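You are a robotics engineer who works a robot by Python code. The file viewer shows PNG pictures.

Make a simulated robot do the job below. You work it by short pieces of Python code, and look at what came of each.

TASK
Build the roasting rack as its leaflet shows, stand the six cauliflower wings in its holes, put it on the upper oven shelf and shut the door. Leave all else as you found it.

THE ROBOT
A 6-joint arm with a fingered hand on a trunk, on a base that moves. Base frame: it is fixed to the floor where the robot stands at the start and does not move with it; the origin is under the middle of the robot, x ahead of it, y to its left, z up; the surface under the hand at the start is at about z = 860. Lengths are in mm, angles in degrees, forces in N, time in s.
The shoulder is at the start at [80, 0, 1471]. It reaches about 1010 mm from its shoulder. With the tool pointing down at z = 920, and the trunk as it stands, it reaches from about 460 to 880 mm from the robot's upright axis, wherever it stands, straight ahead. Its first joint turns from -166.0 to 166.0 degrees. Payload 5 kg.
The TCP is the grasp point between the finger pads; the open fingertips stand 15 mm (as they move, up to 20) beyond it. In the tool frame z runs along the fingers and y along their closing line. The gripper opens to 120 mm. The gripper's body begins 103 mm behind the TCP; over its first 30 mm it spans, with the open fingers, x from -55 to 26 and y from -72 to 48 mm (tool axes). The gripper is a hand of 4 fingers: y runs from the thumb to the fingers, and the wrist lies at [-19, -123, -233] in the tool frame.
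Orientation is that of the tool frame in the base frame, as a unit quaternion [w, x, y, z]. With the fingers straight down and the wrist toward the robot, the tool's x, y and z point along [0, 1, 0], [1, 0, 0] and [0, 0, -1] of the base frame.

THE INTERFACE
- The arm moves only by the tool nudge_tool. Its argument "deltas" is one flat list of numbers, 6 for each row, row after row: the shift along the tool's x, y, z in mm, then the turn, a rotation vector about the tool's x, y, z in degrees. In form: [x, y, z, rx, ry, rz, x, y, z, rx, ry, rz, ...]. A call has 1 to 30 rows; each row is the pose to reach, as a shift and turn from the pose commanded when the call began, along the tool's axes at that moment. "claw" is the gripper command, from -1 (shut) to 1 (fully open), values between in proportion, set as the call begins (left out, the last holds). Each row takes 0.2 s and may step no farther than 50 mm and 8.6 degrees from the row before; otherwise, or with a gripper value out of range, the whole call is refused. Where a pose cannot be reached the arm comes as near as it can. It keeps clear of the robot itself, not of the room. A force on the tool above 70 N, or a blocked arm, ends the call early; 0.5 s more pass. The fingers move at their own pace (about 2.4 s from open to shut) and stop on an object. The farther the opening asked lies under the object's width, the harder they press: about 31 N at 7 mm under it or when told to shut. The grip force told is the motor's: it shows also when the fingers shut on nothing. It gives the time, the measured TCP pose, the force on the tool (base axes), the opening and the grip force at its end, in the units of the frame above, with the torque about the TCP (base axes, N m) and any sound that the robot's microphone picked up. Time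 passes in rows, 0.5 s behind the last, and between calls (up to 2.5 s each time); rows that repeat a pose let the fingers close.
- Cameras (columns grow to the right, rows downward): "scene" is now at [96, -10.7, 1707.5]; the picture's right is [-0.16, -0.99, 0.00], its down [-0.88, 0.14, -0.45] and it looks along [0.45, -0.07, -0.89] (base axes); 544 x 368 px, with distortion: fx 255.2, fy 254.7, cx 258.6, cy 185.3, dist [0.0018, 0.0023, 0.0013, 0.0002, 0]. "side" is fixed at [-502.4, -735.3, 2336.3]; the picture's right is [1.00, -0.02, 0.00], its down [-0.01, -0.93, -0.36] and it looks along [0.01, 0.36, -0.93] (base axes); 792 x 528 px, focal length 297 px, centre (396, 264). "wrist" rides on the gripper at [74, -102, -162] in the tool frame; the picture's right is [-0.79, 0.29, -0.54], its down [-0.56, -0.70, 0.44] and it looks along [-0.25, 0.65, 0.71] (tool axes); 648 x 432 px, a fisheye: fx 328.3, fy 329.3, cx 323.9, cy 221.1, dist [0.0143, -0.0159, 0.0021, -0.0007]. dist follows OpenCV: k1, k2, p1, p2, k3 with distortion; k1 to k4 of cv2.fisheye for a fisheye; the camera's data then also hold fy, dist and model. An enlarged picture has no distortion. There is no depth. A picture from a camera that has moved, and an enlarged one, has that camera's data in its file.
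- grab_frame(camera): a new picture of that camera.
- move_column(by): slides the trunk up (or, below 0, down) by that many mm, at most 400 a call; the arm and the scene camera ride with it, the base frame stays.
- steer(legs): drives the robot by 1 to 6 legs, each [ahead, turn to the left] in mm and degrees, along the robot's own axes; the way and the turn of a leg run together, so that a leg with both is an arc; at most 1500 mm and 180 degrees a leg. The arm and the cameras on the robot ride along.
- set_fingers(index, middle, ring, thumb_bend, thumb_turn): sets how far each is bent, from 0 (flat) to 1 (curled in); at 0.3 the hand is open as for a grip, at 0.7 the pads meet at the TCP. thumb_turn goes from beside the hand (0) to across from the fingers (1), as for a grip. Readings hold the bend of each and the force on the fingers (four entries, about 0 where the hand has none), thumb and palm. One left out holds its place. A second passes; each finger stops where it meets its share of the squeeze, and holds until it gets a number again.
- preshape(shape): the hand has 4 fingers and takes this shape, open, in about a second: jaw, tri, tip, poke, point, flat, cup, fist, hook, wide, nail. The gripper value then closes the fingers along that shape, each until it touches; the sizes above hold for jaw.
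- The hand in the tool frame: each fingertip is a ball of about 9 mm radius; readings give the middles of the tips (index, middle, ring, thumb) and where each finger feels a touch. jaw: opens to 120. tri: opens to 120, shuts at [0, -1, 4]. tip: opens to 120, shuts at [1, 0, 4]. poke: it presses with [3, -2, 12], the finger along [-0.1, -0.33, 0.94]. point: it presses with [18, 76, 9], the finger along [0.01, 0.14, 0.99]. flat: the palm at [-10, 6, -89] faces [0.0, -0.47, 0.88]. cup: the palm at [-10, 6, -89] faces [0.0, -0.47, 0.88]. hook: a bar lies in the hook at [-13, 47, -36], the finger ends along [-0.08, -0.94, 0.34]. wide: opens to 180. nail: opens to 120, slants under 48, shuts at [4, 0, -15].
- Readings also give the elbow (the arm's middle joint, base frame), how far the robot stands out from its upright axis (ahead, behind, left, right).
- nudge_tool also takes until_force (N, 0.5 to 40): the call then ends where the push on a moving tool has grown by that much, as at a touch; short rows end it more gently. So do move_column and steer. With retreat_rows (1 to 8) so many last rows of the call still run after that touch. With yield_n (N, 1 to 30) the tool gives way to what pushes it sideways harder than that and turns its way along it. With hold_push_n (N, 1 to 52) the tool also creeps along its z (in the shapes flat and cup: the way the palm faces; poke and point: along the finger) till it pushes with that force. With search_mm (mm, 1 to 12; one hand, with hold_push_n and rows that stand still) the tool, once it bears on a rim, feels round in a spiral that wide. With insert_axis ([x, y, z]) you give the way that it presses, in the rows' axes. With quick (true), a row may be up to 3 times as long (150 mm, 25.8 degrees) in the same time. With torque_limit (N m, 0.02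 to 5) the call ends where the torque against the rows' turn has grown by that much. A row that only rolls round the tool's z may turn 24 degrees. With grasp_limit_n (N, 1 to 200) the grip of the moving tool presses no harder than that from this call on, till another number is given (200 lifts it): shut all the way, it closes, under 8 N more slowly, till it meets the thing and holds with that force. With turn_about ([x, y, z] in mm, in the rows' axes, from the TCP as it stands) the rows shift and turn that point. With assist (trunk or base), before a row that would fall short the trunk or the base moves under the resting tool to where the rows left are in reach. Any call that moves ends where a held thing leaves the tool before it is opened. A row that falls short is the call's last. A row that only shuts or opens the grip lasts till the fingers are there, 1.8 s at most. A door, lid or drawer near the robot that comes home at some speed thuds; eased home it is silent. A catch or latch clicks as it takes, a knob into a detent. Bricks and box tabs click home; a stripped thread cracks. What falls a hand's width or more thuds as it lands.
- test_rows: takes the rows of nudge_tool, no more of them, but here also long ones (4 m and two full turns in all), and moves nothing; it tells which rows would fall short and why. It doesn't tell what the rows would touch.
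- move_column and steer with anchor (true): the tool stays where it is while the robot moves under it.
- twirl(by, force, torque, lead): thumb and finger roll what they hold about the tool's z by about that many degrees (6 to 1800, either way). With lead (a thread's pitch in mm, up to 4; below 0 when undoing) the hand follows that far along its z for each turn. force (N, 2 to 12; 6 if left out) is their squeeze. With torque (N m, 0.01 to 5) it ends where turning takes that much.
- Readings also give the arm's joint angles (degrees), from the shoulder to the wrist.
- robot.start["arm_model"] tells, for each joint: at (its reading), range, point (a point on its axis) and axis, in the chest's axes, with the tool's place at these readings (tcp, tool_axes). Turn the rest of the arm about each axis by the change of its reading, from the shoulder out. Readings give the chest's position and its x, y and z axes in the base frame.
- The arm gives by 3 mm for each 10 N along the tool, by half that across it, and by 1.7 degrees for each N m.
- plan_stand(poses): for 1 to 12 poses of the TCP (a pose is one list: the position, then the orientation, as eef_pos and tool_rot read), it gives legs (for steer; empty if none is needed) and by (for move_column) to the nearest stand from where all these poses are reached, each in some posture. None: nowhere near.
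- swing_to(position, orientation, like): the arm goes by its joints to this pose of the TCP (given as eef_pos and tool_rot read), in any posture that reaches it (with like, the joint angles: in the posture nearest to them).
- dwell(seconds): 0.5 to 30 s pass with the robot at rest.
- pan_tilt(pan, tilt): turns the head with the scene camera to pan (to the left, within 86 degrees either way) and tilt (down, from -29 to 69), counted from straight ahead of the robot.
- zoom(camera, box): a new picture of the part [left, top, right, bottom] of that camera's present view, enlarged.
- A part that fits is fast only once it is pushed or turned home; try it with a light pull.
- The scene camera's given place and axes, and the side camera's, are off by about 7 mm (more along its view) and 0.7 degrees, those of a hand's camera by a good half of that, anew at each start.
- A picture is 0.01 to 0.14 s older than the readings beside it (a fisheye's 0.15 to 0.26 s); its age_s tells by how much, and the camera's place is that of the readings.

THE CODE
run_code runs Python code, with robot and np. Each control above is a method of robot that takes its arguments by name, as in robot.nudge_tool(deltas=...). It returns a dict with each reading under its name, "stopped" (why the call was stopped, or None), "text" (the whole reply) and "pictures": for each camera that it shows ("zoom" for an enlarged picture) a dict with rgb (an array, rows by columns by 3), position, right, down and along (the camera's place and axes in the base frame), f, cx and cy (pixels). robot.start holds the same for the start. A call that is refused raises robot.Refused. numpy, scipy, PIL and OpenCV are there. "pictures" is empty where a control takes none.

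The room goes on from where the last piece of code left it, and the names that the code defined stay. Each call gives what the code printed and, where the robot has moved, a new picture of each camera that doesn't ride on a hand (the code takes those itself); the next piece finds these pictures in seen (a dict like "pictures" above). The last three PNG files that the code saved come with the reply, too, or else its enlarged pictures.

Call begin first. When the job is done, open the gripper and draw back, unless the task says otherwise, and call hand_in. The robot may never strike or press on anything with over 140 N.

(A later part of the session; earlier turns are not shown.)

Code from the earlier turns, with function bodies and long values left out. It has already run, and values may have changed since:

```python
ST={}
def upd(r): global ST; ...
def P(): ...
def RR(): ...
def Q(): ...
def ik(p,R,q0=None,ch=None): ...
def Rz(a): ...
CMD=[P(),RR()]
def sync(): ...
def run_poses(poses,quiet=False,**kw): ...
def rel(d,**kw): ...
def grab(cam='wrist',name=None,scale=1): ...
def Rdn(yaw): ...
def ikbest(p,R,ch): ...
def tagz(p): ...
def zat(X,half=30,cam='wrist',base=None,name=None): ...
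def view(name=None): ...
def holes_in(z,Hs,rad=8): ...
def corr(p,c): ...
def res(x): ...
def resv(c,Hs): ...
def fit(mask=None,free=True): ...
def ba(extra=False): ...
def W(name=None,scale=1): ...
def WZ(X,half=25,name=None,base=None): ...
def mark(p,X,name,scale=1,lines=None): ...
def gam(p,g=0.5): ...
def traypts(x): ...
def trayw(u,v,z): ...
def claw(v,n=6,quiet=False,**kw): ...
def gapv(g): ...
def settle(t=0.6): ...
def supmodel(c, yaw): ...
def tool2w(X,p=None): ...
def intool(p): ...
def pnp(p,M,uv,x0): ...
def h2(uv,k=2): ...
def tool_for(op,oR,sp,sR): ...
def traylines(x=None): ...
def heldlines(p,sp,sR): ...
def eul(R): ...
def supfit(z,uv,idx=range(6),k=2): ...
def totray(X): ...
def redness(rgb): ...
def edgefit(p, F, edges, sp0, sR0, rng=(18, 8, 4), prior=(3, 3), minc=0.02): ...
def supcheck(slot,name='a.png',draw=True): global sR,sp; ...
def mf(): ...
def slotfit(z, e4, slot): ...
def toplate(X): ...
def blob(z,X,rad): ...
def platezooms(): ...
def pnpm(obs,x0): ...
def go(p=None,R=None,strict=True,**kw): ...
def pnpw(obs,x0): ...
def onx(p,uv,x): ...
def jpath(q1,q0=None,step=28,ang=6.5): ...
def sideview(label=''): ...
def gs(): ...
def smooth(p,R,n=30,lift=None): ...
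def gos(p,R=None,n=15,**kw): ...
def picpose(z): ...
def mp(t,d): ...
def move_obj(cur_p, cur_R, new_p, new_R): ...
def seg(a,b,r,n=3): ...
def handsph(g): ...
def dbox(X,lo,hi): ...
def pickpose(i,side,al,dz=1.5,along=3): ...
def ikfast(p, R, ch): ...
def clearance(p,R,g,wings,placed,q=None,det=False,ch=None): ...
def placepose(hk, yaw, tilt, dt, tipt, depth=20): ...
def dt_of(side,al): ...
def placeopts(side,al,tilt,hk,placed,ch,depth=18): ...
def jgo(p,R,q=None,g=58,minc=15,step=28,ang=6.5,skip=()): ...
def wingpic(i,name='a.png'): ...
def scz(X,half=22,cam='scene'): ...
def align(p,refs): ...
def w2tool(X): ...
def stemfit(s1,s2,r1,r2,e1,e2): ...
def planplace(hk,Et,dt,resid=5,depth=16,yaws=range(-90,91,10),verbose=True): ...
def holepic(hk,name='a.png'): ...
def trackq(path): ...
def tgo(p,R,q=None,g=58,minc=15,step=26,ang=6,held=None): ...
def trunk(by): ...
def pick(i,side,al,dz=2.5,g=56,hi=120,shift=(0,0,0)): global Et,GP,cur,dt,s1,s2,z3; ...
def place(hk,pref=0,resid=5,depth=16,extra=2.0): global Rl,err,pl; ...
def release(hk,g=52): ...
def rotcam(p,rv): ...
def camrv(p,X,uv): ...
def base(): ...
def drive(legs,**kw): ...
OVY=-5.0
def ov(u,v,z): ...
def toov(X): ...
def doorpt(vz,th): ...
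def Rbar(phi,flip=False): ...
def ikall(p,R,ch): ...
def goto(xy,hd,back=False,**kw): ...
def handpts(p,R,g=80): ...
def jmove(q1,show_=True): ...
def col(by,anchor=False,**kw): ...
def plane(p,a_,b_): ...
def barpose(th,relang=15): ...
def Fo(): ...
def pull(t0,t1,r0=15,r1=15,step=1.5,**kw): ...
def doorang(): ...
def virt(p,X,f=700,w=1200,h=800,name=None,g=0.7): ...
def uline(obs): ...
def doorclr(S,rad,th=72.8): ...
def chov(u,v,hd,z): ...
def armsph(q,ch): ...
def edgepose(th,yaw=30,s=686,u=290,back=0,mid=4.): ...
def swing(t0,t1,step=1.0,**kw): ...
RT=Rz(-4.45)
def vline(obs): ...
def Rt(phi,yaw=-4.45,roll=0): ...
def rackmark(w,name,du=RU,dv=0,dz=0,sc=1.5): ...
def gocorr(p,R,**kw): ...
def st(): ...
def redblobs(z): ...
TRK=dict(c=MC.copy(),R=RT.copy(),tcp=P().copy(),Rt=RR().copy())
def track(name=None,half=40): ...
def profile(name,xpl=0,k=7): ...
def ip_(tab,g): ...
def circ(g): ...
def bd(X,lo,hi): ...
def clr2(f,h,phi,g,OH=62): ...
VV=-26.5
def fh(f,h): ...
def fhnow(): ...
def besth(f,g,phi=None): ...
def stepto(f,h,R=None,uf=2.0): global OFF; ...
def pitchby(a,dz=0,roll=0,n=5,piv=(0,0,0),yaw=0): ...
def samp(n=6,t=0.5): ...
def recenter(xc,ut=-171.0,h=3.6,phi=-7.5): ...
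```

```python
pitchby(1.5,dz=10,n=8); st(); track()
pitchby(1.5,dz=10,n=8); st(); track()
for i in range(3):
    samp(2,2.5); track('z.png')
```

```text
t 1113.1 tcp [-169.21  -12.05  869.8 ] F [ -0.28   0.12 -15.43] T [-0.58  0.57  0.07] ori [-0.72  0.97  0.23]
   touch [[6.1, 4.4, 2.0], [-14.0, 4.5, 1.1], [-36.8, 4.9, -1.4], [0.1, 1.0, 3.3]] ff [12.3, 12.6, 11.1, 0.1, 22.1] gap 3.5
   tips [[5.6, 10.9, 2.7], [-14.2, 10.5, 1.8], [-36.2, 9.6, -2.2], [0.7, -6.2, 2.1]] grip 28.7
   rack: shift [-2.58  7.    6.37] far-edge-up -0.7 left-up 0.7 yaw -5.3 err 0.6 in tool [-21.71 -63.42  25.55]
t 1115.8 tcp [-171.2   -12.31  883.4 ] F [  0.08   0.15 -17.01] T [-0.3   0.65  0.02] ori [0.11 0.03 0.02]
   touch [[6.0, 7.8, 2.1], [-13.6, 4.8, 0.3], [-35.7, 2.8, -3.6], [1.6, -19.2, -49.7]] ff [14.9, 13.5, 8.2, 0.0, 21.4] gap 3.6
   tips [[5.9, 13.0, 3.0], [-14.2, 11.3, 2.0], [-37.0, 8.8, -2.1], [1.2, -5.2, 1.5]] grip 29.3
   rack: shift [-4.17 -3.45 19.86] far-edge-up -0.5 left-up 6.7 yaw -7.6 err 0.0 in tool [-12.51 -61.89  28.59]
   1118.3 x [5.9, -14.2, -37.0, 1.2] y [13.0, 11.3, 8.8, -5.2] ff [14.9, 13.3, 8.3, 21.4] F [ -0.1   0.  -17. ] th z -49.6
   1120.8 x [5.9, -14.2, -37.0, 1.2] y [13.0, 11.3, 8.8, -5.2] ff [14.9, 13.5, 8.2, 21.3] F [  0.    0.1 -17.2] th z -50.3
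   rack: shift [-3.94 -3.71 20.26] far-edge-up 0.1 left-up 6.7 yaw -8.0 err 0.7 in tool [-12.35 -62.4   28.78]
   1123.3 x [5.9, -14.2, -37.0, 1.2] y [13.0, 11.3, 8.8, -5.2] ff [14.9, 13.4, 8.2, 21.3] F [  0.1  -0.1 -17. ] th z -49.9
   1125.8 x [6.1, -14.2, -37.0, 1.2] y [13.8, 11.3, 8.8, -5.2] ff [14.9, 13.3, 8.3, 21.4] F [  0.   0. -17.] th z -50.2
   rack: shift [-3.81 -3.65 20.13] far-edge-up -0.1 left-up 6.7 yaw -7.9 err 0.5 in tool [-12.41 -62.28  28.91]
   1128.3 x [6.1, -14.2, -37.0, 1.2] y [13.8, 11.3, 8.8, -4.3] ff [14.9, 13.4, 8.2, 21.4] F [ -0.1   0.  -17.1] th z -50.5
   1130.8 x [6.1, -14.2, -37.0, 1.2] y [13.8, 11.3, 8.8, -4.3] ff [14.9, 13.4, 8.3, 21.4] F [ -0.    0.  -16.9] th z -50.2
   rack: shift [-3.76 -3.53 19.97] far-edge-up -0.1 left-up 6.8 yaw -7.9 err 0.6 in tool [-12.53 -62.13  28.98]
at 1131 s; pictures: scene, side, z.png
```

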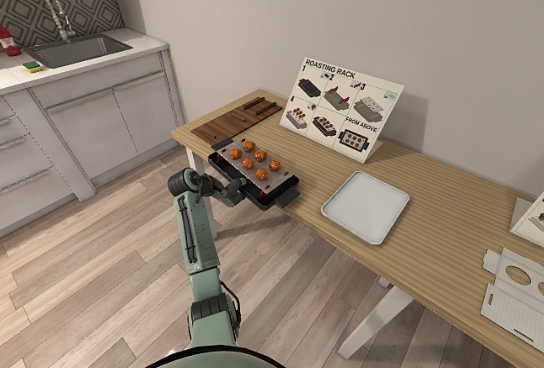

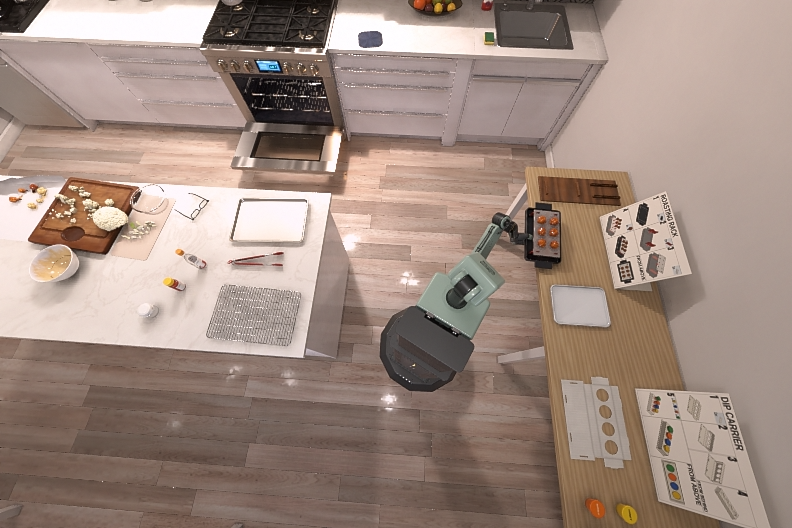

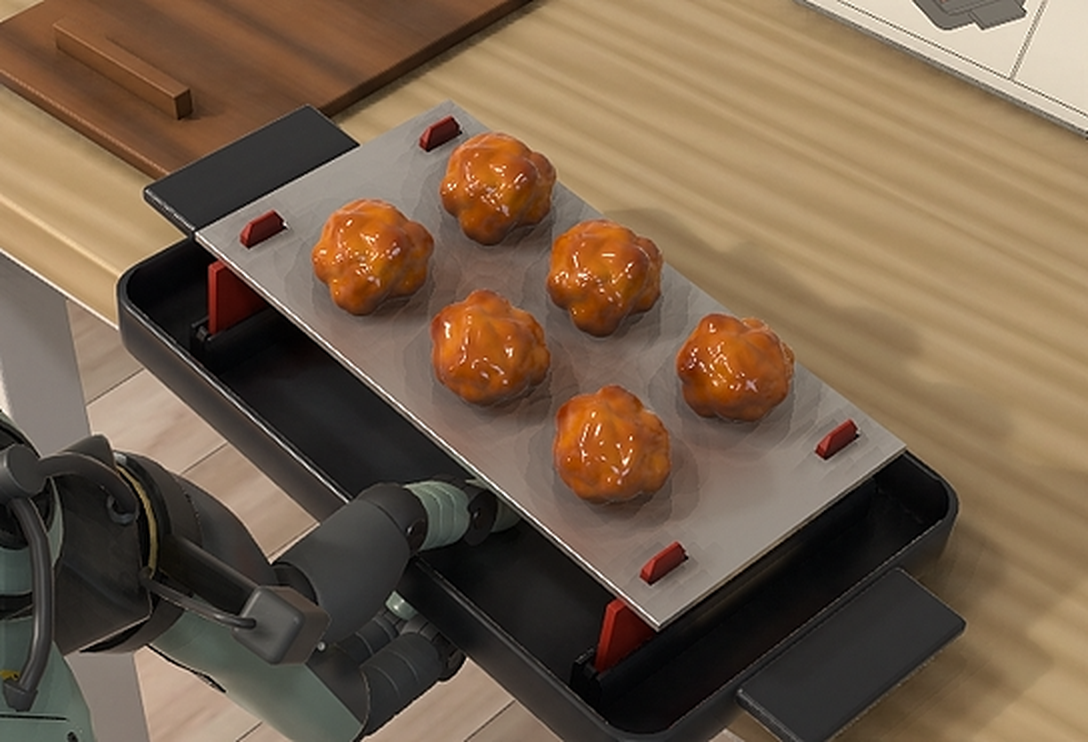

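```python
try: pitchby(-3,dz=-21,n=14)
except Exception as e: print(e)
st(); track()
upd(robot.nudge_tool(deltas=[0.]*6,grasp_limit_n=26))
claw(gapv(13),n=4,quiet=True); st(); track()
recenter(-32,ut=-170.0,h=3.3)
```

```text
t 1134.2 tcp [-171.59  -12.44  865.4 ] F [ 1.2   1.71 -8.85] T [-0.58  0.19 -0.06] ori [-0.03 -0.96 -0.04]
   touch [[5.6, 4.8, 1.8], [-14.1, 5.3, 0.8], [-37.2, 5.4, -1.7], [1.6, 1.5, 3.1]] ff [9.3, 10.4, 11.1, 0.1, 23.0] gap 3.0
   tips [[6.2, 10.7, 2.4], [-14.3, 10.3, 2.3], [-36.7, 11.5, -1.5], [1.3, -6.1, 2.5]] grip 27.7
   rack: shift [-4.13  6.1   2.24] far-edge-up -0.1 left-up -0.2 yaw -7.3 err 0.1 in tool [-22.08 -63.31  26.75]
t 1137.1 tcp [-171.64  -11.74  862.9 ] F [-0.72 -0.52  1.7 ] T [0.03 0.02 0.01] ori [ 0.21  0.14 -0.11]
   touch [[7.4, 3.7, 1.8], [-13.8, 2.6, 0.6], None, [1.0, -2.0, 3.8]] ff [1.6, 1.2, 0.0, 0.0, 4.4] gap 8.2
   tips [[6.1, 10.6, 2.6], [-14.3, 11.1, 1.5], [-38.0, 12.8, -1.9], [1.6, -9.7, 2.5]] grip 0.1
   rack: shift [-4.22  5.95  2.35] far-edge-up -0.0 left-up -0.2 yaw -7.4 err 0.2 in tool [-21.53 -66.3   25.13]
t 1138.8 tcp [-170.9   -20.01  863.5 ] F [-0.88  2.29  0.1 ] T [-0.05  0.01 -0.01] ori [ 0.09 -0.15 -0.05]
   touch [[4.9, 3.0, 2.1], [-15.4, 4.1, 0.8], None, [-0.1, -0.4, 3.1]] ff [2.0, 3.5, 0.0, 0.0, 5.4] gap 9.3
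   tips [[5.7, 11.5, 2.9], [-14.8, 11.2, 1.8], [-38.0, 12.8, -1.9], [0.4, -9.3, 2.2]] grip 0.2
   rack: shift [-4.32  5.95  2.33] far-edge-up -0.0 left-up -0.2 yaw -7.4 err 0.1 in tool [-31.24 -65.29  23.19]
at 1139 s; pictures: scene, side, 1414_zoom.png, 1419_zoom.png, 1423_zoom.png
```

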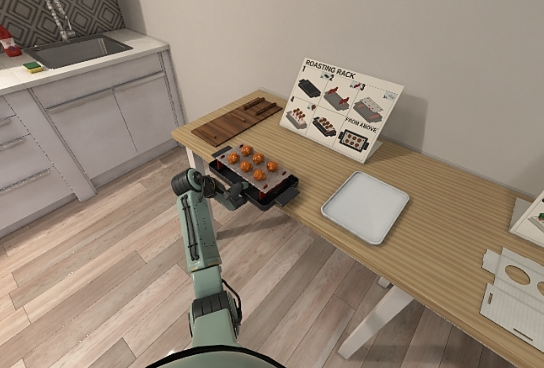

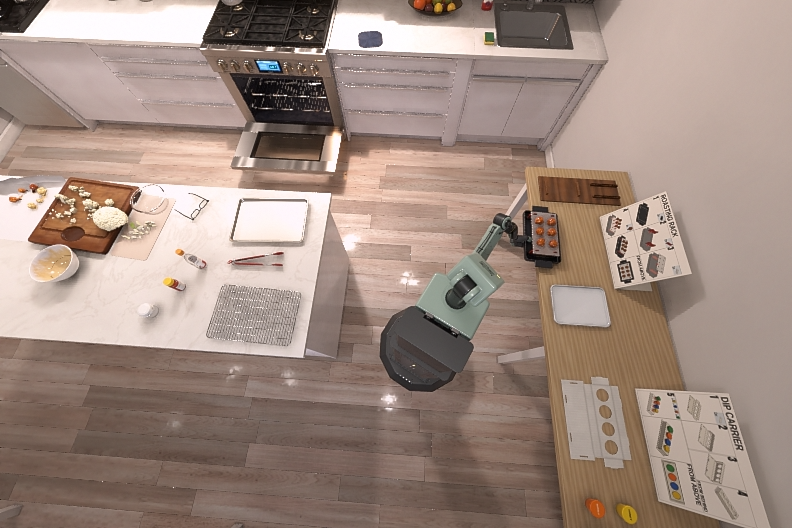

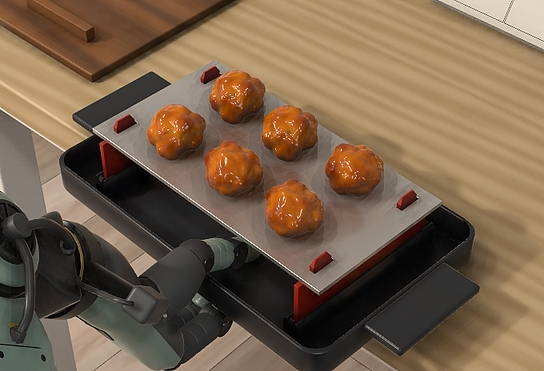

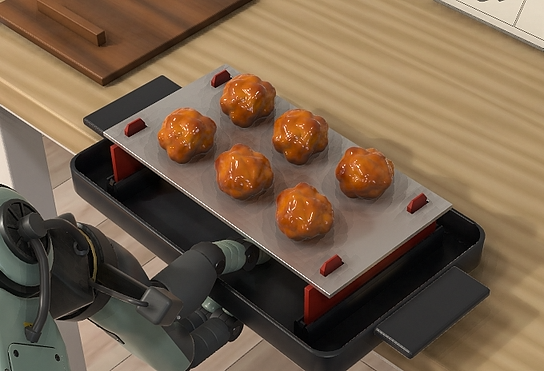

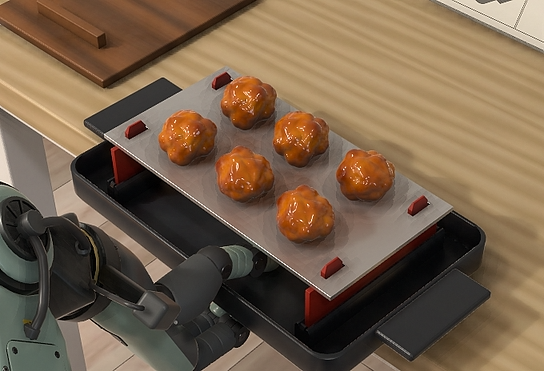

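```python
claw(gapv(19),n=6,quiet=True); st(); print(ST['shape']); TRK.update(tcp=P().copy(),Rt=RR().copy()); track()
r=upd(robot.set_fingers(index=.74,middle=.74,ring=.74,thumb_bend=.76,thumb_turn=1.0)); settle(1.5); st(); print(ST['bend'],ST['shape']); track()
```

```text
t 1141.2 tcp [-170.46  -20.47  863.5 ] F [-0.22 -0.13 -0.15] T [0.02 0.01 0.04] ori [ 0.2  -0.03 -0.06]
   touch None ff [0.1, 0.1, 0.0, 0.0, 0.0] gap 13.4
   tips [[6.2, 11.9, 3.3], [-13.4, 11.5, 0.5], [-37.6, 16.2, -1.7], [0.1, -11.2, 3.1]] grip 0.0
jaw
   rack: shift [-4.32  5.89  2.33] far-edge-up -0.0 left-up -0.2 yaw -7.4 err 0.1 in tool [-31.75 -65.22  22.6 ]
t 1144.3 tcp [-171.51  -19.85  862.  ] F [-0.49  2.26  0.11] T [-0.36 -0.06 -0.06] ori [-0.5  -0.04 -0.24]
   touch [[9.0, 2.4, 1.3], [-10.7, 1.7, -1.5], [-35.2, 2.7, -5.2], [0.3, -2.5, 5.0]] ff [9.8, 10.6, 9.4, 0.0, 23.5] gap 3.8
   tips [[8.8, 8.8, 2.1], [-11.8, 8.4, 0.1], [-35.1, 9.4, -4.3], [2.3, -8.9, 3.2]] grip 27.1
[0.71, 0.71, 0.71, 0.7, 1.0] fingers
   rack: shift [-4.1  6.2  2. ] far-edge-up -0.1 left-up -0.2 yaw -7.3 err 0.0 in tool [-30.85 -66.89  23.63]
at 1144 s; pictures: scene, side, 1428_zoom.png, 1433_zoom.png
```

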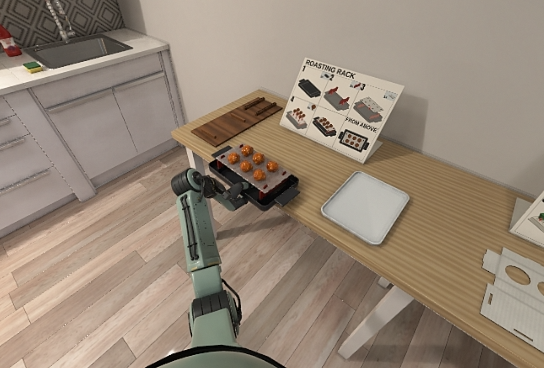

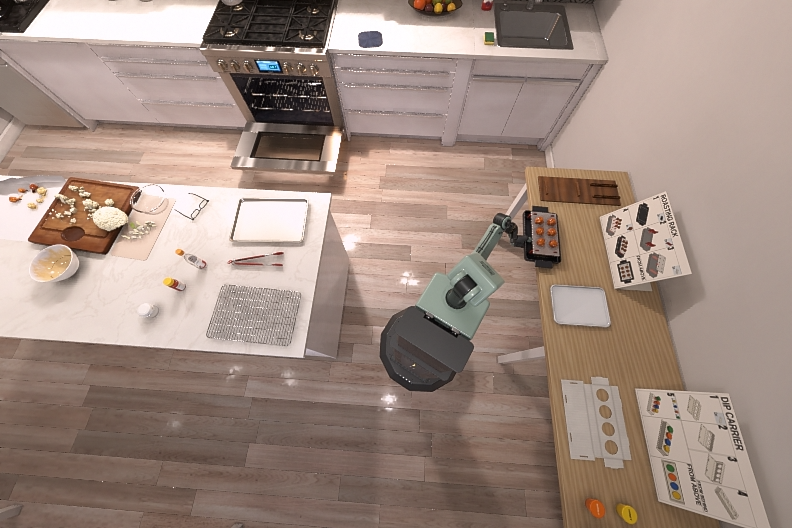

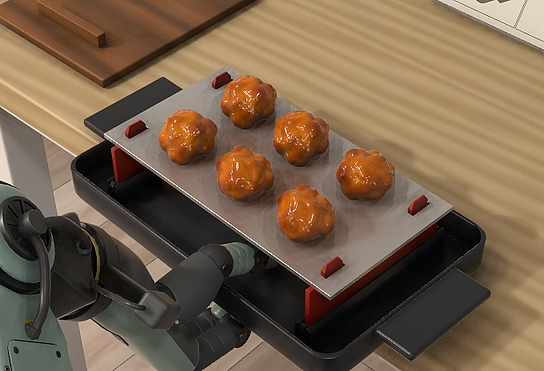

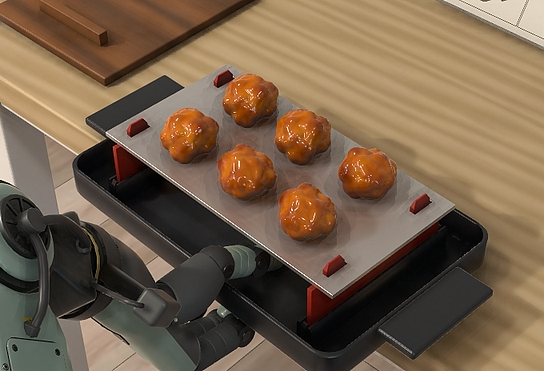

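```python
pitchby(1.5,dz=10,n=8); st(); track()
pitchby(1.5,dz=10,n=8); st(); track()
pitchby(0,dz=12,n=8); st(); track()
for i in range(2):
    samp(2,2.5); track('z.png')
```

```text
t 1146.9 tcp [-169.51  -21.1   869.  ] F [  0.15  -0.14 -16.34] T [-0.49  0.61  0.03] ori [-0.86  1.   -0.  ]
   touch [[9.3, 5.0, 1.9], [-11.2, 5.0, 0.2], [-34.3, 5.0, -4.4], [1.1, 1.8, 3.0]] ff [12.3, 13.4, 12.4, 0.1, 23.7] gap 3.8
   tips [[8.8, 10.7, 2.6], [-10.9, 10.8, 0.8], [-34.4, 11.3, -2.3], [1.8, -6.4, 2.0]] grip 31.0
   rack: shift [-1.79  4.04  5.46] far-edge-up -1.4 left-up -0.2 yaw -7.9 err 0.6 in tool [-29.41 -63.44  25.09]
t 1149.6 tcp [-168.65  -20.63  881.4 ] F [ -0.41   0.12 -17.32] T [-0.51  0.73 -0.04] ori [0.17 0.21 0.07]
   touch [[9.2, 5.6, 2.5], [-11.5, 5.4, 1.0], [-34.2, 6.2, -2.7], [3.4, -19.6, -51.2]] ff [12.9, 14.0, 12.5, 0.0, 24.1] gap 3.8
   tips [[9.0, 12.5, 2.7], [-11.1, 12.6, 0.4], [-34.4, 11.3, -2.3], [0.8, -6.1, 2.0]] grip 31.2
   rack: shift [-3.48  3.78 18.21] far-edge-up 0.1 left-up 0.6 yaw -8.1 err 0.1 in tool [-29.63 -62.    25.08]
t 1152.9 tcp [-170.84  -20.8   894.5 ] F [  0.    0.2 -17.5] T [-0.46  0.72  0.03] ori [0.05 0.1  0.07]
   touch [[9.0, 5.8, 2.2], [-10.9, 5.6, 0.8], [-33.5, 6.0, -2.7], [3.6, -20.0, -50.7]] ff [12.9, 14.0, 12.6, 0.0, 24.1] gap 3.8
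   tips [[9.0, 12.5, 2.7], [-11.1, 12.6, 0.4], [-34.4, 11.3, -2.3], [0.8, -6.1, 2.0]] grip 32.7
   rack: shift [-4.06  2.45 31.81] far-edge-up 0.2 left-up 0.7 yaw -8.3 err 0.1 in tool [-28.44 -62.64  26.83]
   1155.4 x [9.0, -11.1, -34.4, 0.8] y [12.5, 12.6, 11.3, -6.1] ff [12.9, 14.1, 12.5, 24.2] F [  0.2  -0.1 -17.5] th z -50.8
   1157.9 x [9.0, -11.1, -34.4, 0.8] y [12.5, 12.6, 11.3, -6.1] ff [12.9, 14.0, 12.6, 24.1] F [  0.1   0.  -17.3] th z -51.1
   rack: shift [-3.66  2.88 31.43] far-edge-up 0.1 left-up 0.7 yaw -8.3 err 0.2 in tool [-28.98 -62.19  27.16]
   1160.4 x [9.0, -11.1, -34.4, 0.8] y [12.5, 12.6, 11.3, -6.1] ff [12.9, 14.1, 12.6, 24.0] F [ -0.   -0.2 -17.4] th z -50.4
   1162.9 x [9.0, -11.1, -34.4, 0.8] y [12.5, 12.6, 11.3, -6.1] ff [12.9, 14.1, 12.7, 24.1] F [  0.1   0.1 -17.3] th z -50.7
   rack: shift [-3.6   2.92 31.35] far-edge-up 0.1 left-up 0.7 yaw -8.2 err 0.2 in tool [-29.02 -62.11  27.22]
at 1163 s; pictures: scene, side, z.png
```

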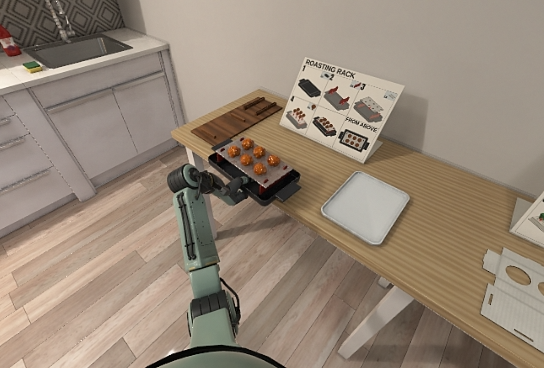

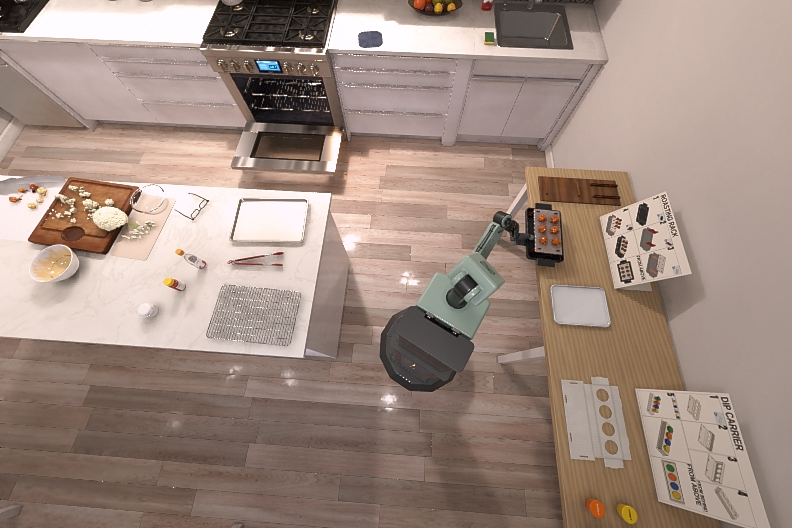

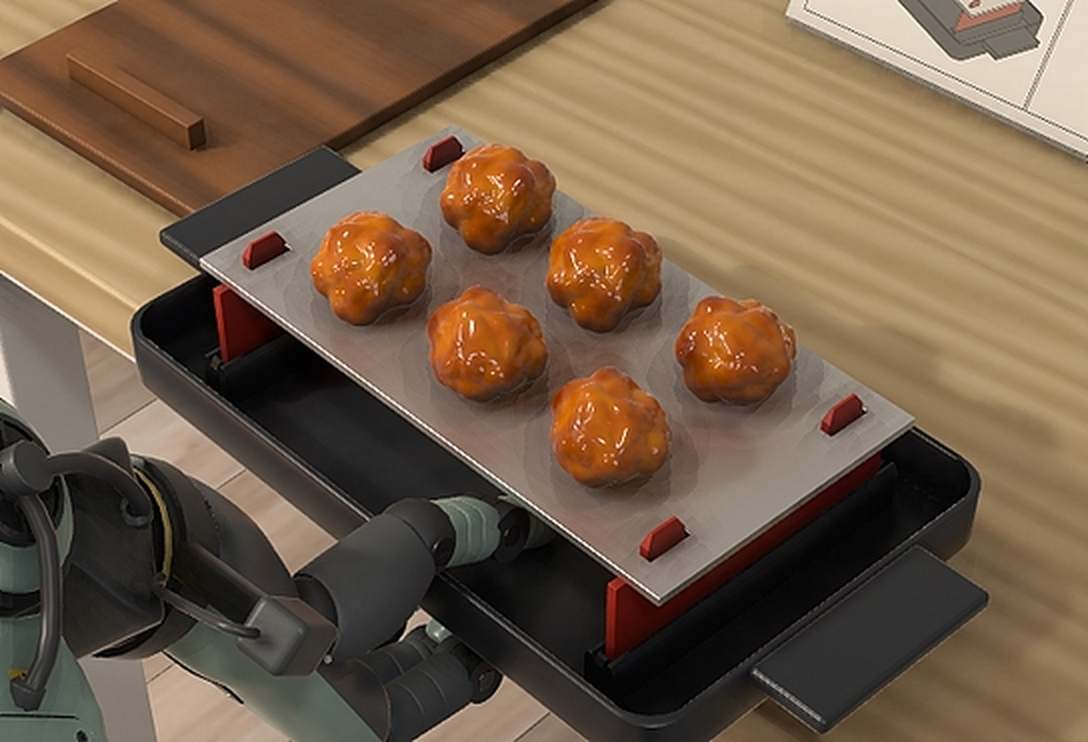

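```python
def chk(name=None):
    settle(0.6); T=ST.get('touch'); print('t',ST['t'],'tcp',P().round(),'ff',[ST['finger forces'][k] for k in (0,1,2,4)],'y',[tp_[1] for tp_ in ST['fingertips']],'Fz',mf()[2],'Ttool',(np.array(ST['wrist_torque'])@RR()).round(2),'th',T[3] if T else None); return track(name)
def colk(by,**kw):
    t0=ST['t']; r=upd(robot.move_column(by=float(by),**kw)); print('col',r['t']-t0,r['stopped']); settle(0.6); sync()
def drivek(legs,**kw):
    t0=ST['t']; r=upd(robot.steer(legs=[[float(a_),float(b_)] for a_,b_ in legs],**kw)); print('drive',r['t']-t0,r['stopped'],base()); settle(0.6); sync(); return r
colk(45,until_force=30); chk()
gos(CMD[0]+RT@np.array([80,0,0.]),n=16,quiet=True); chk()
drivek([[50,0]],until_force=30); chk()
drivek([[0,-4]],until_force=30); chk('z.png')
```

```text
col 3.2999999999999545 None
t 1167.4 tcp [252. -50. 940.] ff [12.9, 14.1, 12.6, 24.1] y [12.5, 12.6, 11.8, -4.9] Fz -17.27 Ttool [-0.72  0.06 -0.54] th [3.0, -20.4, -51.7]
   rack: shift [-3.36  2.44 75.99] far-edge-up -0.1 left-up 0.6 yaw -8.5 err 0.1 in tool [-29.87 -61.51  27.4 ]
t 1171.6 tcp [333. -55. 940.] ff [13.0, 14.2, 12.7, 24.0] y [12.5, 12.6, 11.8, -4.9] Fz -17.33 Ttool [-0.72  0.04 -0.54] th [3.1, -19.8, -51.4]
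   rack: shift [75.98  2.6  75.73] far-edge-up -0.1 left-up 0.7 yaw -8.6 err 0.2 in tool [-28.46 -61.45  26.08]
drive 3.7000000000000455 None [-297.1 -481.3   56.8]
t 1176.7 tcp [360. -13. 940.] ff [12.9, 14.3, 12.7, 23.9] y [12.5, 12.6, 11.8, -4.9] Fz -17.13 Ttool [-0.69  0.07 -0.52] th [3.2, -19.9, -50.4]
   rack: shift [98.89 46.02 77.17] far-edge-up 0.3 left-up 0.4 yaw -9.0 err 0.6 in tool [-27.86 -61.9   25.01]
drive 1.8999999999998636 None [-293.2 -480.    52.9]
t 1179.9 tcp [391. -62. 940.] ff [13.0, 14.4, 12.6, 24.0] y [12.5, 12.6, 11.8, -4.9] Fz -17.63 Ttool [-0.7   0.05 -0.53] th [2.8, -19.7, -50.7]
   rack: shift [135.21  -1.07  76.27] far-edge-up 0.4 left-up 0.4 yaw -13.1 err 0.6 in tool [-28.79 -61.79  24.64]
at 1180 s; pictures: scene, side, z.png
```

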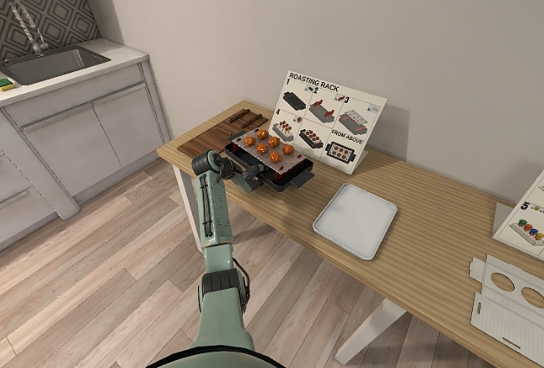

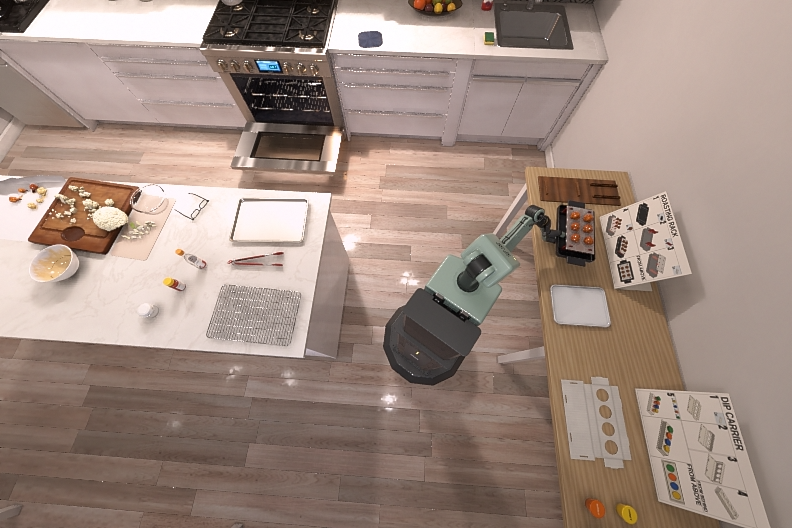

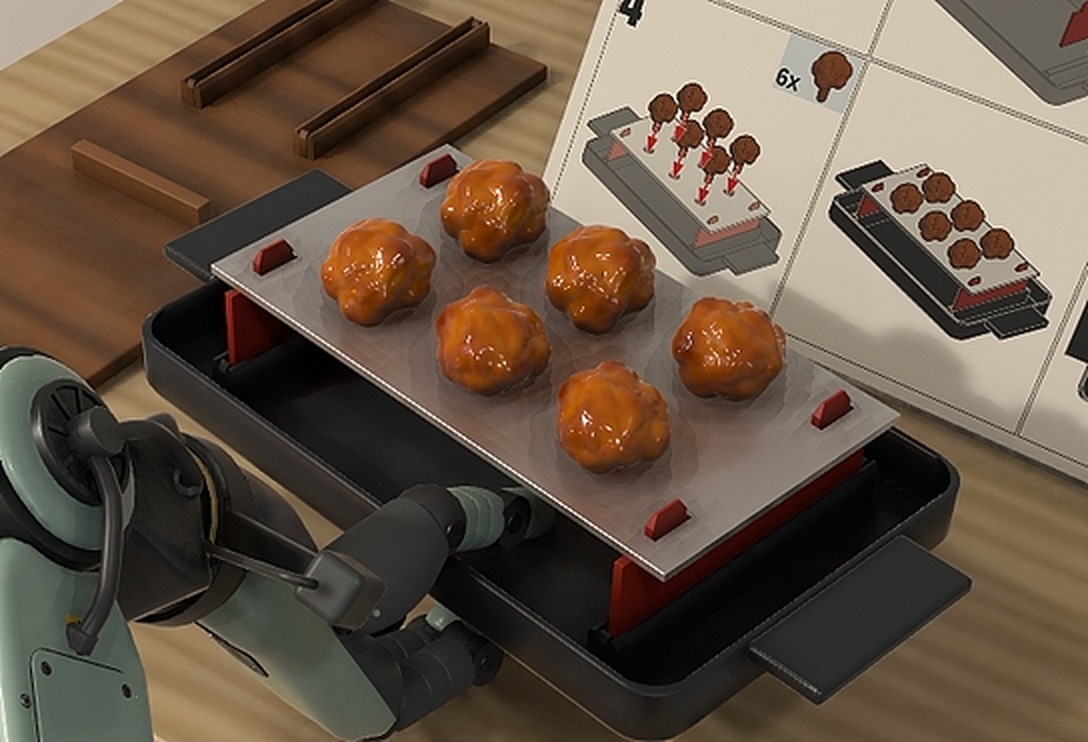

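```python
colk(170,until_force=30); chk()
gos(CMD[0]+RT@np.array([-110,0,0.]),n=22,quiet=True); chk()
print(Q(),base())
RH=RR().copy(); yawH=np.degrees(np.arctan2(TRK['R'][1,0],TRK['R'][0,0]))
RH0=Rz(-yawH)@RH   # tool orientation for rack yaw 0
print(RH0.round(3))
def Ro(dy=0): return Rz(90+OVY+dy)@RH0
for (bu,bv) in ((840,-470),(840,-540),(840,-600)):
    for cz in (950,1020,1090):
        ch=chov(bu,bv,165,cz); out=[]
        for u,v,z,dy in ((200,-310,535,10),(170,-120,532,0),(170,32,506,0),(140,110,517,0)):
            q,e=ik(ov(u,v,z),Ro(dy),Q(),ch); out.append(str(np.round(q).astype(int).tolist())+(' E%d'%e if e>1 else ''))
        print((bu,bv),cz,*out)
```

```text
col 11.099999999999909 None
t 1192.2 tcp [ 392.  -60. 1109.] ff [12.9, 14.1, 12.8, 24.0] y [12.6, 12.8, 11.6, -5.3] Fz -17.31 Ttool [-0.73  0.01 -0.5 ] th [2.6, -19.9, -52.0]
   rack: shift [136.56  -1.34 245.32] far-edge-up -0.1 left-up 0.3 yaw -13.9 err 0.5 in tool [-27.33 -61.77  25.59]
t 1197.7 tcp [ 282.  -52. 1109.] ff [13.0, 14.2, 12.8, 24.0] y [12.6, 12.8, 11.6, -5.3] Fz -17.25 Ttool [-0.73  0.04 -0.47] th [1.7, -20.6, -52.8]
   rack: shift [ 27.83  -0.51 245.68] far-edge-up -0.7 left-up 0.2 yaw -13.6 err 0.0 in tool [-28.45 -61.74  27.38]
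[  -0.8   27.1   94.5  -42.9  -94.5 -129. ] [-293.2 -480.    53. ]
[[ 0.04 -0.08  1.  ]
 [-1.   -0.    0.04]
 [-0.   -1.   -0.08]]
(840, -470) 950 [-18, 25, 85, -49, -100, -108] [1, 36, 65, -47, -88, -107] [14, 46, 43, -46, -70, -107] [19, 62, 12, -50, -54, -99] E20
(840, -470) 1020 [-18, 23, 76, -48, -93, -99] [1, 37, 53, -48, -80, -98] [14, 55, 12, -54, -55, -88] E4 [19, 58, 12, -51, -49, -96] E44
(840, -470) 1090 [-18, 24, 63, -48, -85, -90] [1, 42, 30, -51, -69, -85] [15, 50, 12, -56, -49, -85] E34 [20, 53, 12, -53, -43, -93] E73
(840, -540) 950 [-11, 24, 86, -47, -95, -113] [7, 39, 59, -46, -82, -109] [19, 61, 12, -51, -55, -97] E1 [24, 63, 12, -47, -48, -105] E48
(840, -540) 1020 [-11, 23, 77, -47, -88, -105] [7, 40, 46, -48, -73, -100] [20, 56, 12, -53, -49, -94] E26 [25, 58, 12, -49, -43, -102] E72
(840, -540) 1090 [-11, 23, 64, -48, -80, -96] [7, 51, 12, -56, -58, -80] E3 [20, 51, 12, -54, -43, -91] E56 [25, 54, 12, -50, -38, -100] E101
(840, -600) 950 [-4, 25, 86, -45, -91, -117] [12, 43, 52, -45, -76, -110] [24, 62, 12, -49, -50, -103] E25 [28, 64, 12, -44, -43, -110] E76
(840, -600) 1020 [-4, 23, 76, -46, -83, -109] [12, 46, 35, -48, -66, -99] [24, 57, 12, -51, -44, -99] E50 [29, 59, 12, -46, -39, -108] E100
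(840, -600) 1090 [-4, 24, 63, -48, -75, -100] [12, 52, 12, -56, -53, -84] E16 [25, 52, 12, -52, -39, -97] E80 [29, 55, 12, -47, -34, -106] E129
at 1198 s; pictures: scene, side, 1480_zoom.png, 1484_zoom.png
```

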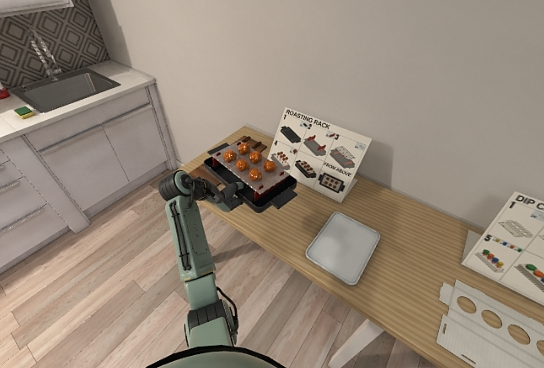

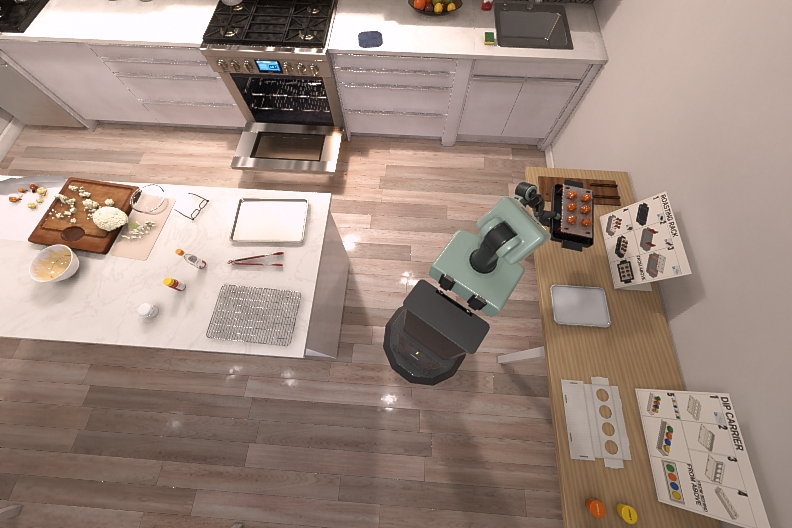

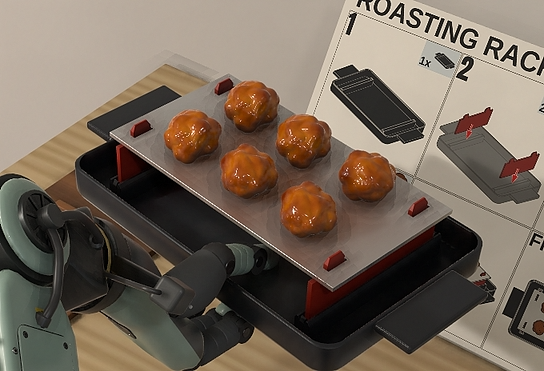

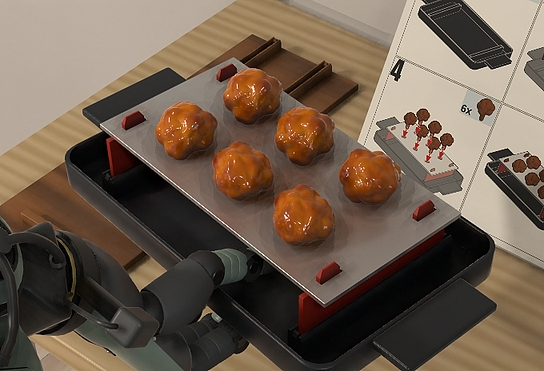

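```python
S=ov(835,-425,0)[:2]; W2=np.array([-330.,620])
b_=base(); d=W2-b_[:2]; a=np.degrees(np.arctan2(d[1],d[0])); print(S,a,np.linalg.norm(d))
pitchby(0.7,n=4)
drivek([[0,a-b_[2]]],until_force=30); chk()
drivek([[500,0]],until_force=30); chk('z.png')
```

```text
[-629.22  971.84] 91.91608963989694 1100.615391496957
drive 5.900000000000091 None [-299.9 -481.9   91.4]
t 1205.6 tcp [-112.  214. 1108.] ff [13.0, 14.2, 12.8, 23.9] y [13.0, 12.8, 11.6, -5.3] Fz -17.11 Ttool [-0.71  0.01 -0.54] th [2.3, -21.2, -52.4]
   rack: shift [-408.82  251.03  245.56] far-edge-up -0.3 left-up -0.1 yaw 24.5 err 0.3 in tool [-29.08 -62.66  26.98]
drive 33.30000000000018 None [-311.7   11.4   91.7]
t 1240.1 tcp [-129.  707. 1108.] ff [13.2, 14.3, 12.8, 23.8] y [13.0, 12.8, 11.6, -5.3] Fz -17.43 Ttool [-0.69  0.04 -0.53] th [2.1, -20.8, -52.5]
   rack: shift [-464.15  742.44  243.42] far-edge-up -0.7 left-up 0.2 yaw 24.6 err 0.2 in tool [-29.94 -59.96  27.68]
at 1240 s; pictures: scene, side, z.png
```

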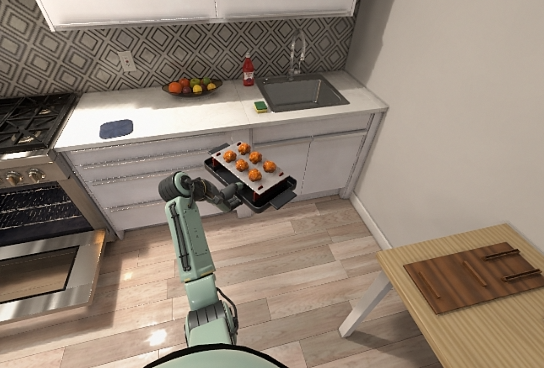

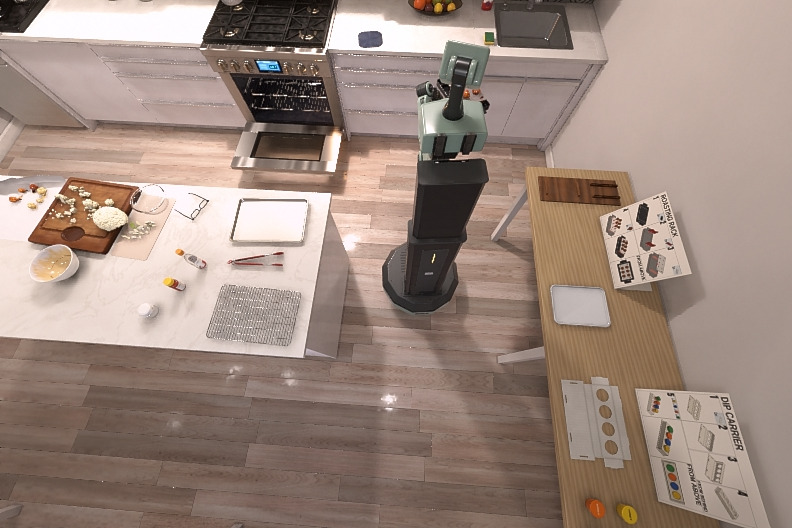

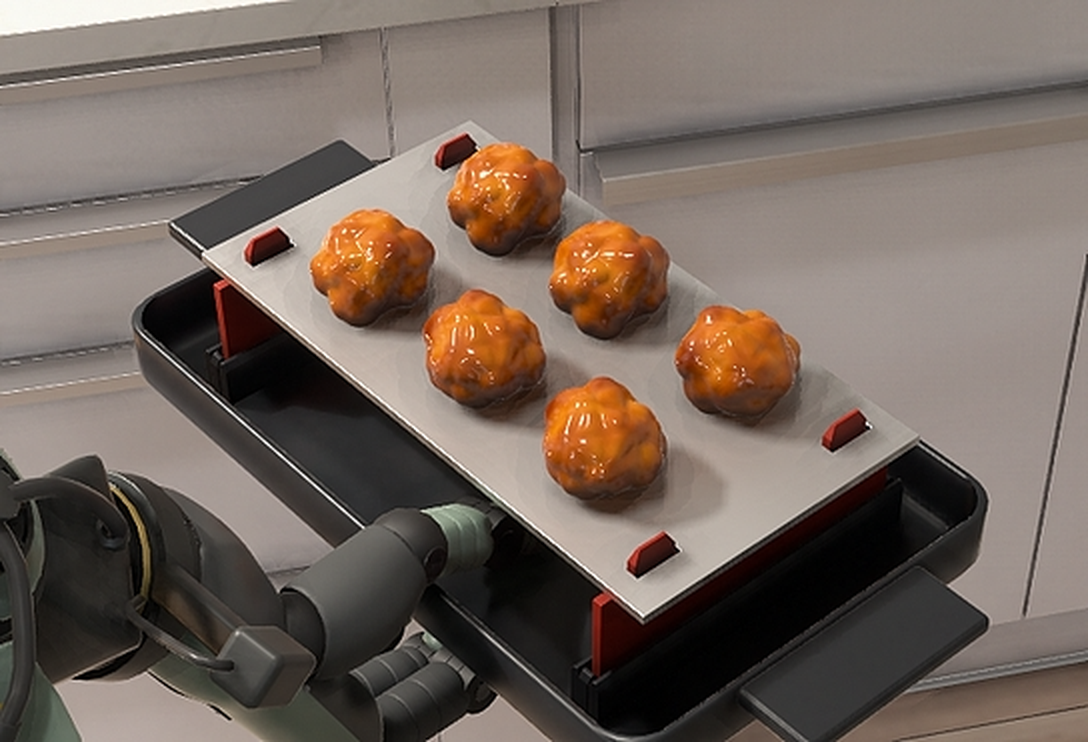

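```python
b_=base(); drivek([[np.linalg.norm(W2-b_[:2]),0]],until_force=30); chk()
b_=base(); d=S-b_[:2]; a=np.degrees(np.arctan2(d[1],d[0])); print(a,np.linalg.norm(d))
drivek([[0,a-b_[2]]],until_force=30); chk('z.png')
```

```text
drive 40.5 None [-323.4  604.4   90.5]
t 1282.0 tcp [-128. 1295. 1107.] ff [13.1, 14.5, 12.6, 23.7] y [13.0, 12.8, 12.1, -5.3] Fz -17.33 Ttool [-0.67  0.03 -0.5 ] th [2.4, -20.0, -52.3]
   rack: shift [-505.96 1328.34  242.97] far-edge-up -0.9 left-up 0.2 yaw 22.6 err 0.1 in tool [-29.06 -60.98  29.  ]
129.77028692824217 478.05732216442914
drive 5.7999999999999545 None [-320.5  603.1  129.5]
t 1289.1 tcp [-605. 1263. 1107.] ff [13.0, 14.5, 12.5, 23.8] y [13.0, 12.8, 12.1, -5.3] Fz -17.46 Ttool [-0.72  0.05 -0.5 ] th [2.0, -19.7, -52.3]
   rack: shift [-1009.8   1260.13   242.85] far-edge-up -0.6 left-up 0.1 yaw 61.5 err 0.1 in tool [-29.87 -60.89  29.77]
at 1289 s; pictures: scene, side, z.png
```

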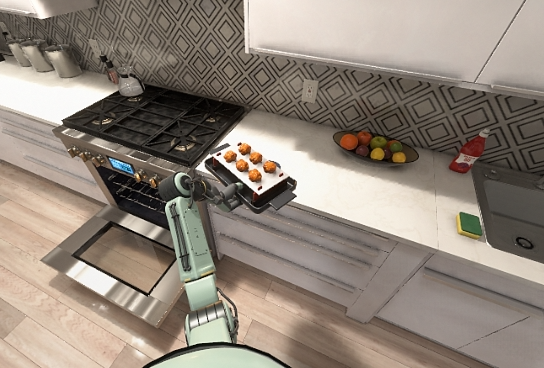

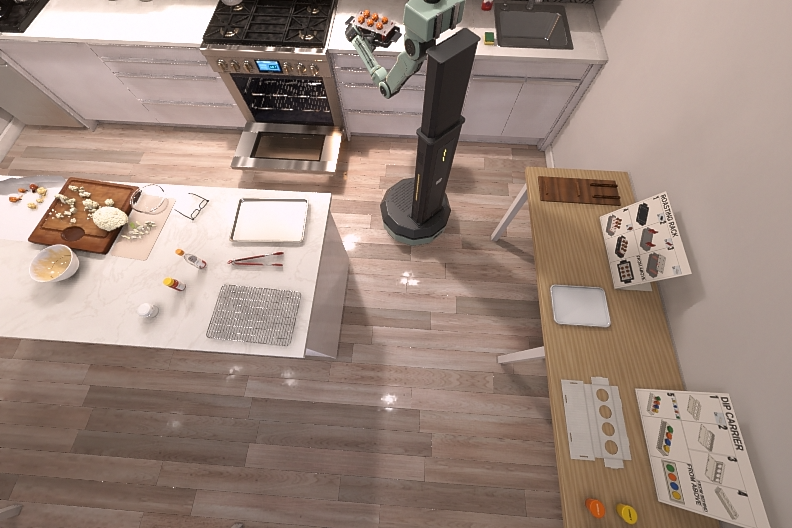

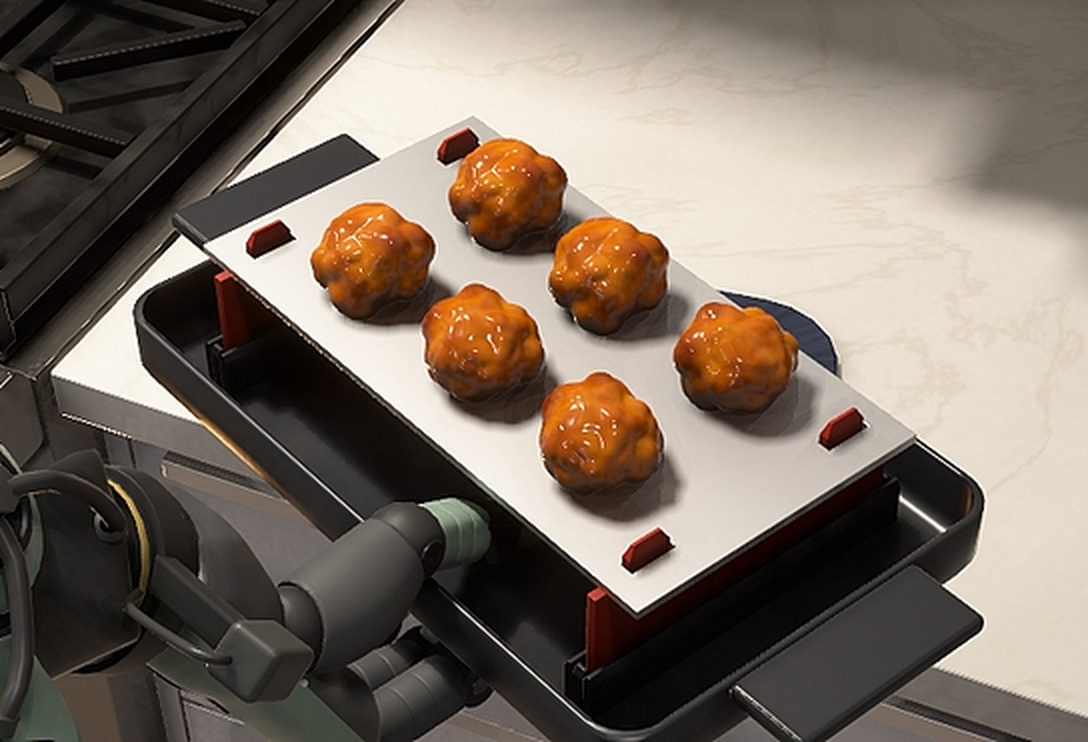

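```python
print(ST['elbow'])
b_=base(); drivek([[np.linalg.norm(S-b_[:2])-3,0]],until_force=30); chk()
b_=base(); print(toov([b_[0],b_[1],0]))
drivek([[0,172-b_[2]]],until_force=30); chk('z.png'); b_=base(); print(toov([b_[0],b_[1],0]),toov(P()),Q())
```

```text
[-514.7, 832.9, 1106.9]
drive 32.90000000000009 None [-632.2  976.5  129.7]
t 1323.2 tcp [-916. 1634. 1106.] ff [13.1, 14.3, 12.6, 23.7] y [13.0, 13.8, 12.1, -5.3] Fz -17.34 Ttool [-0.72  0.04 -0.49] th [2.2, -20.6, -52.5]
   rack: shift [-1349.09  1606.11   239.95] far-edge-up -0.6 left-up 0.3 yaw 61.2 err 0.2 in tool [-30.76 -59.28  30.42]
[ 831.63 -420.72    0.  ]
drive 6.2000000000000455 None [-629.1  975.4  171.7]
t 1330.6 tcp [-1283.  1272.  1107.] ff [13.1, 14.4, 12.6, 23.8] y [13.0, 13.1, 12.1, -5.3] Fz -17.27 Ttool [-0.71  0.02 -0.47] th [1.7, -19.6, -53.1]
   rack: shift [-1710.11  1196.41   241.86] far-edge-up -0.8 left-up -0.2 yaw 102.9 err 0.3 in tool [-28.78 -60.58  30.84]
[ 834.81 -421.45    0.  ] [ 157.21 -182.59 1106.6 ] [  -1.    26.7   94.3  -43.3  -93.9 -128.3]
at 1331 s; pictures: scene, side, z.png
```

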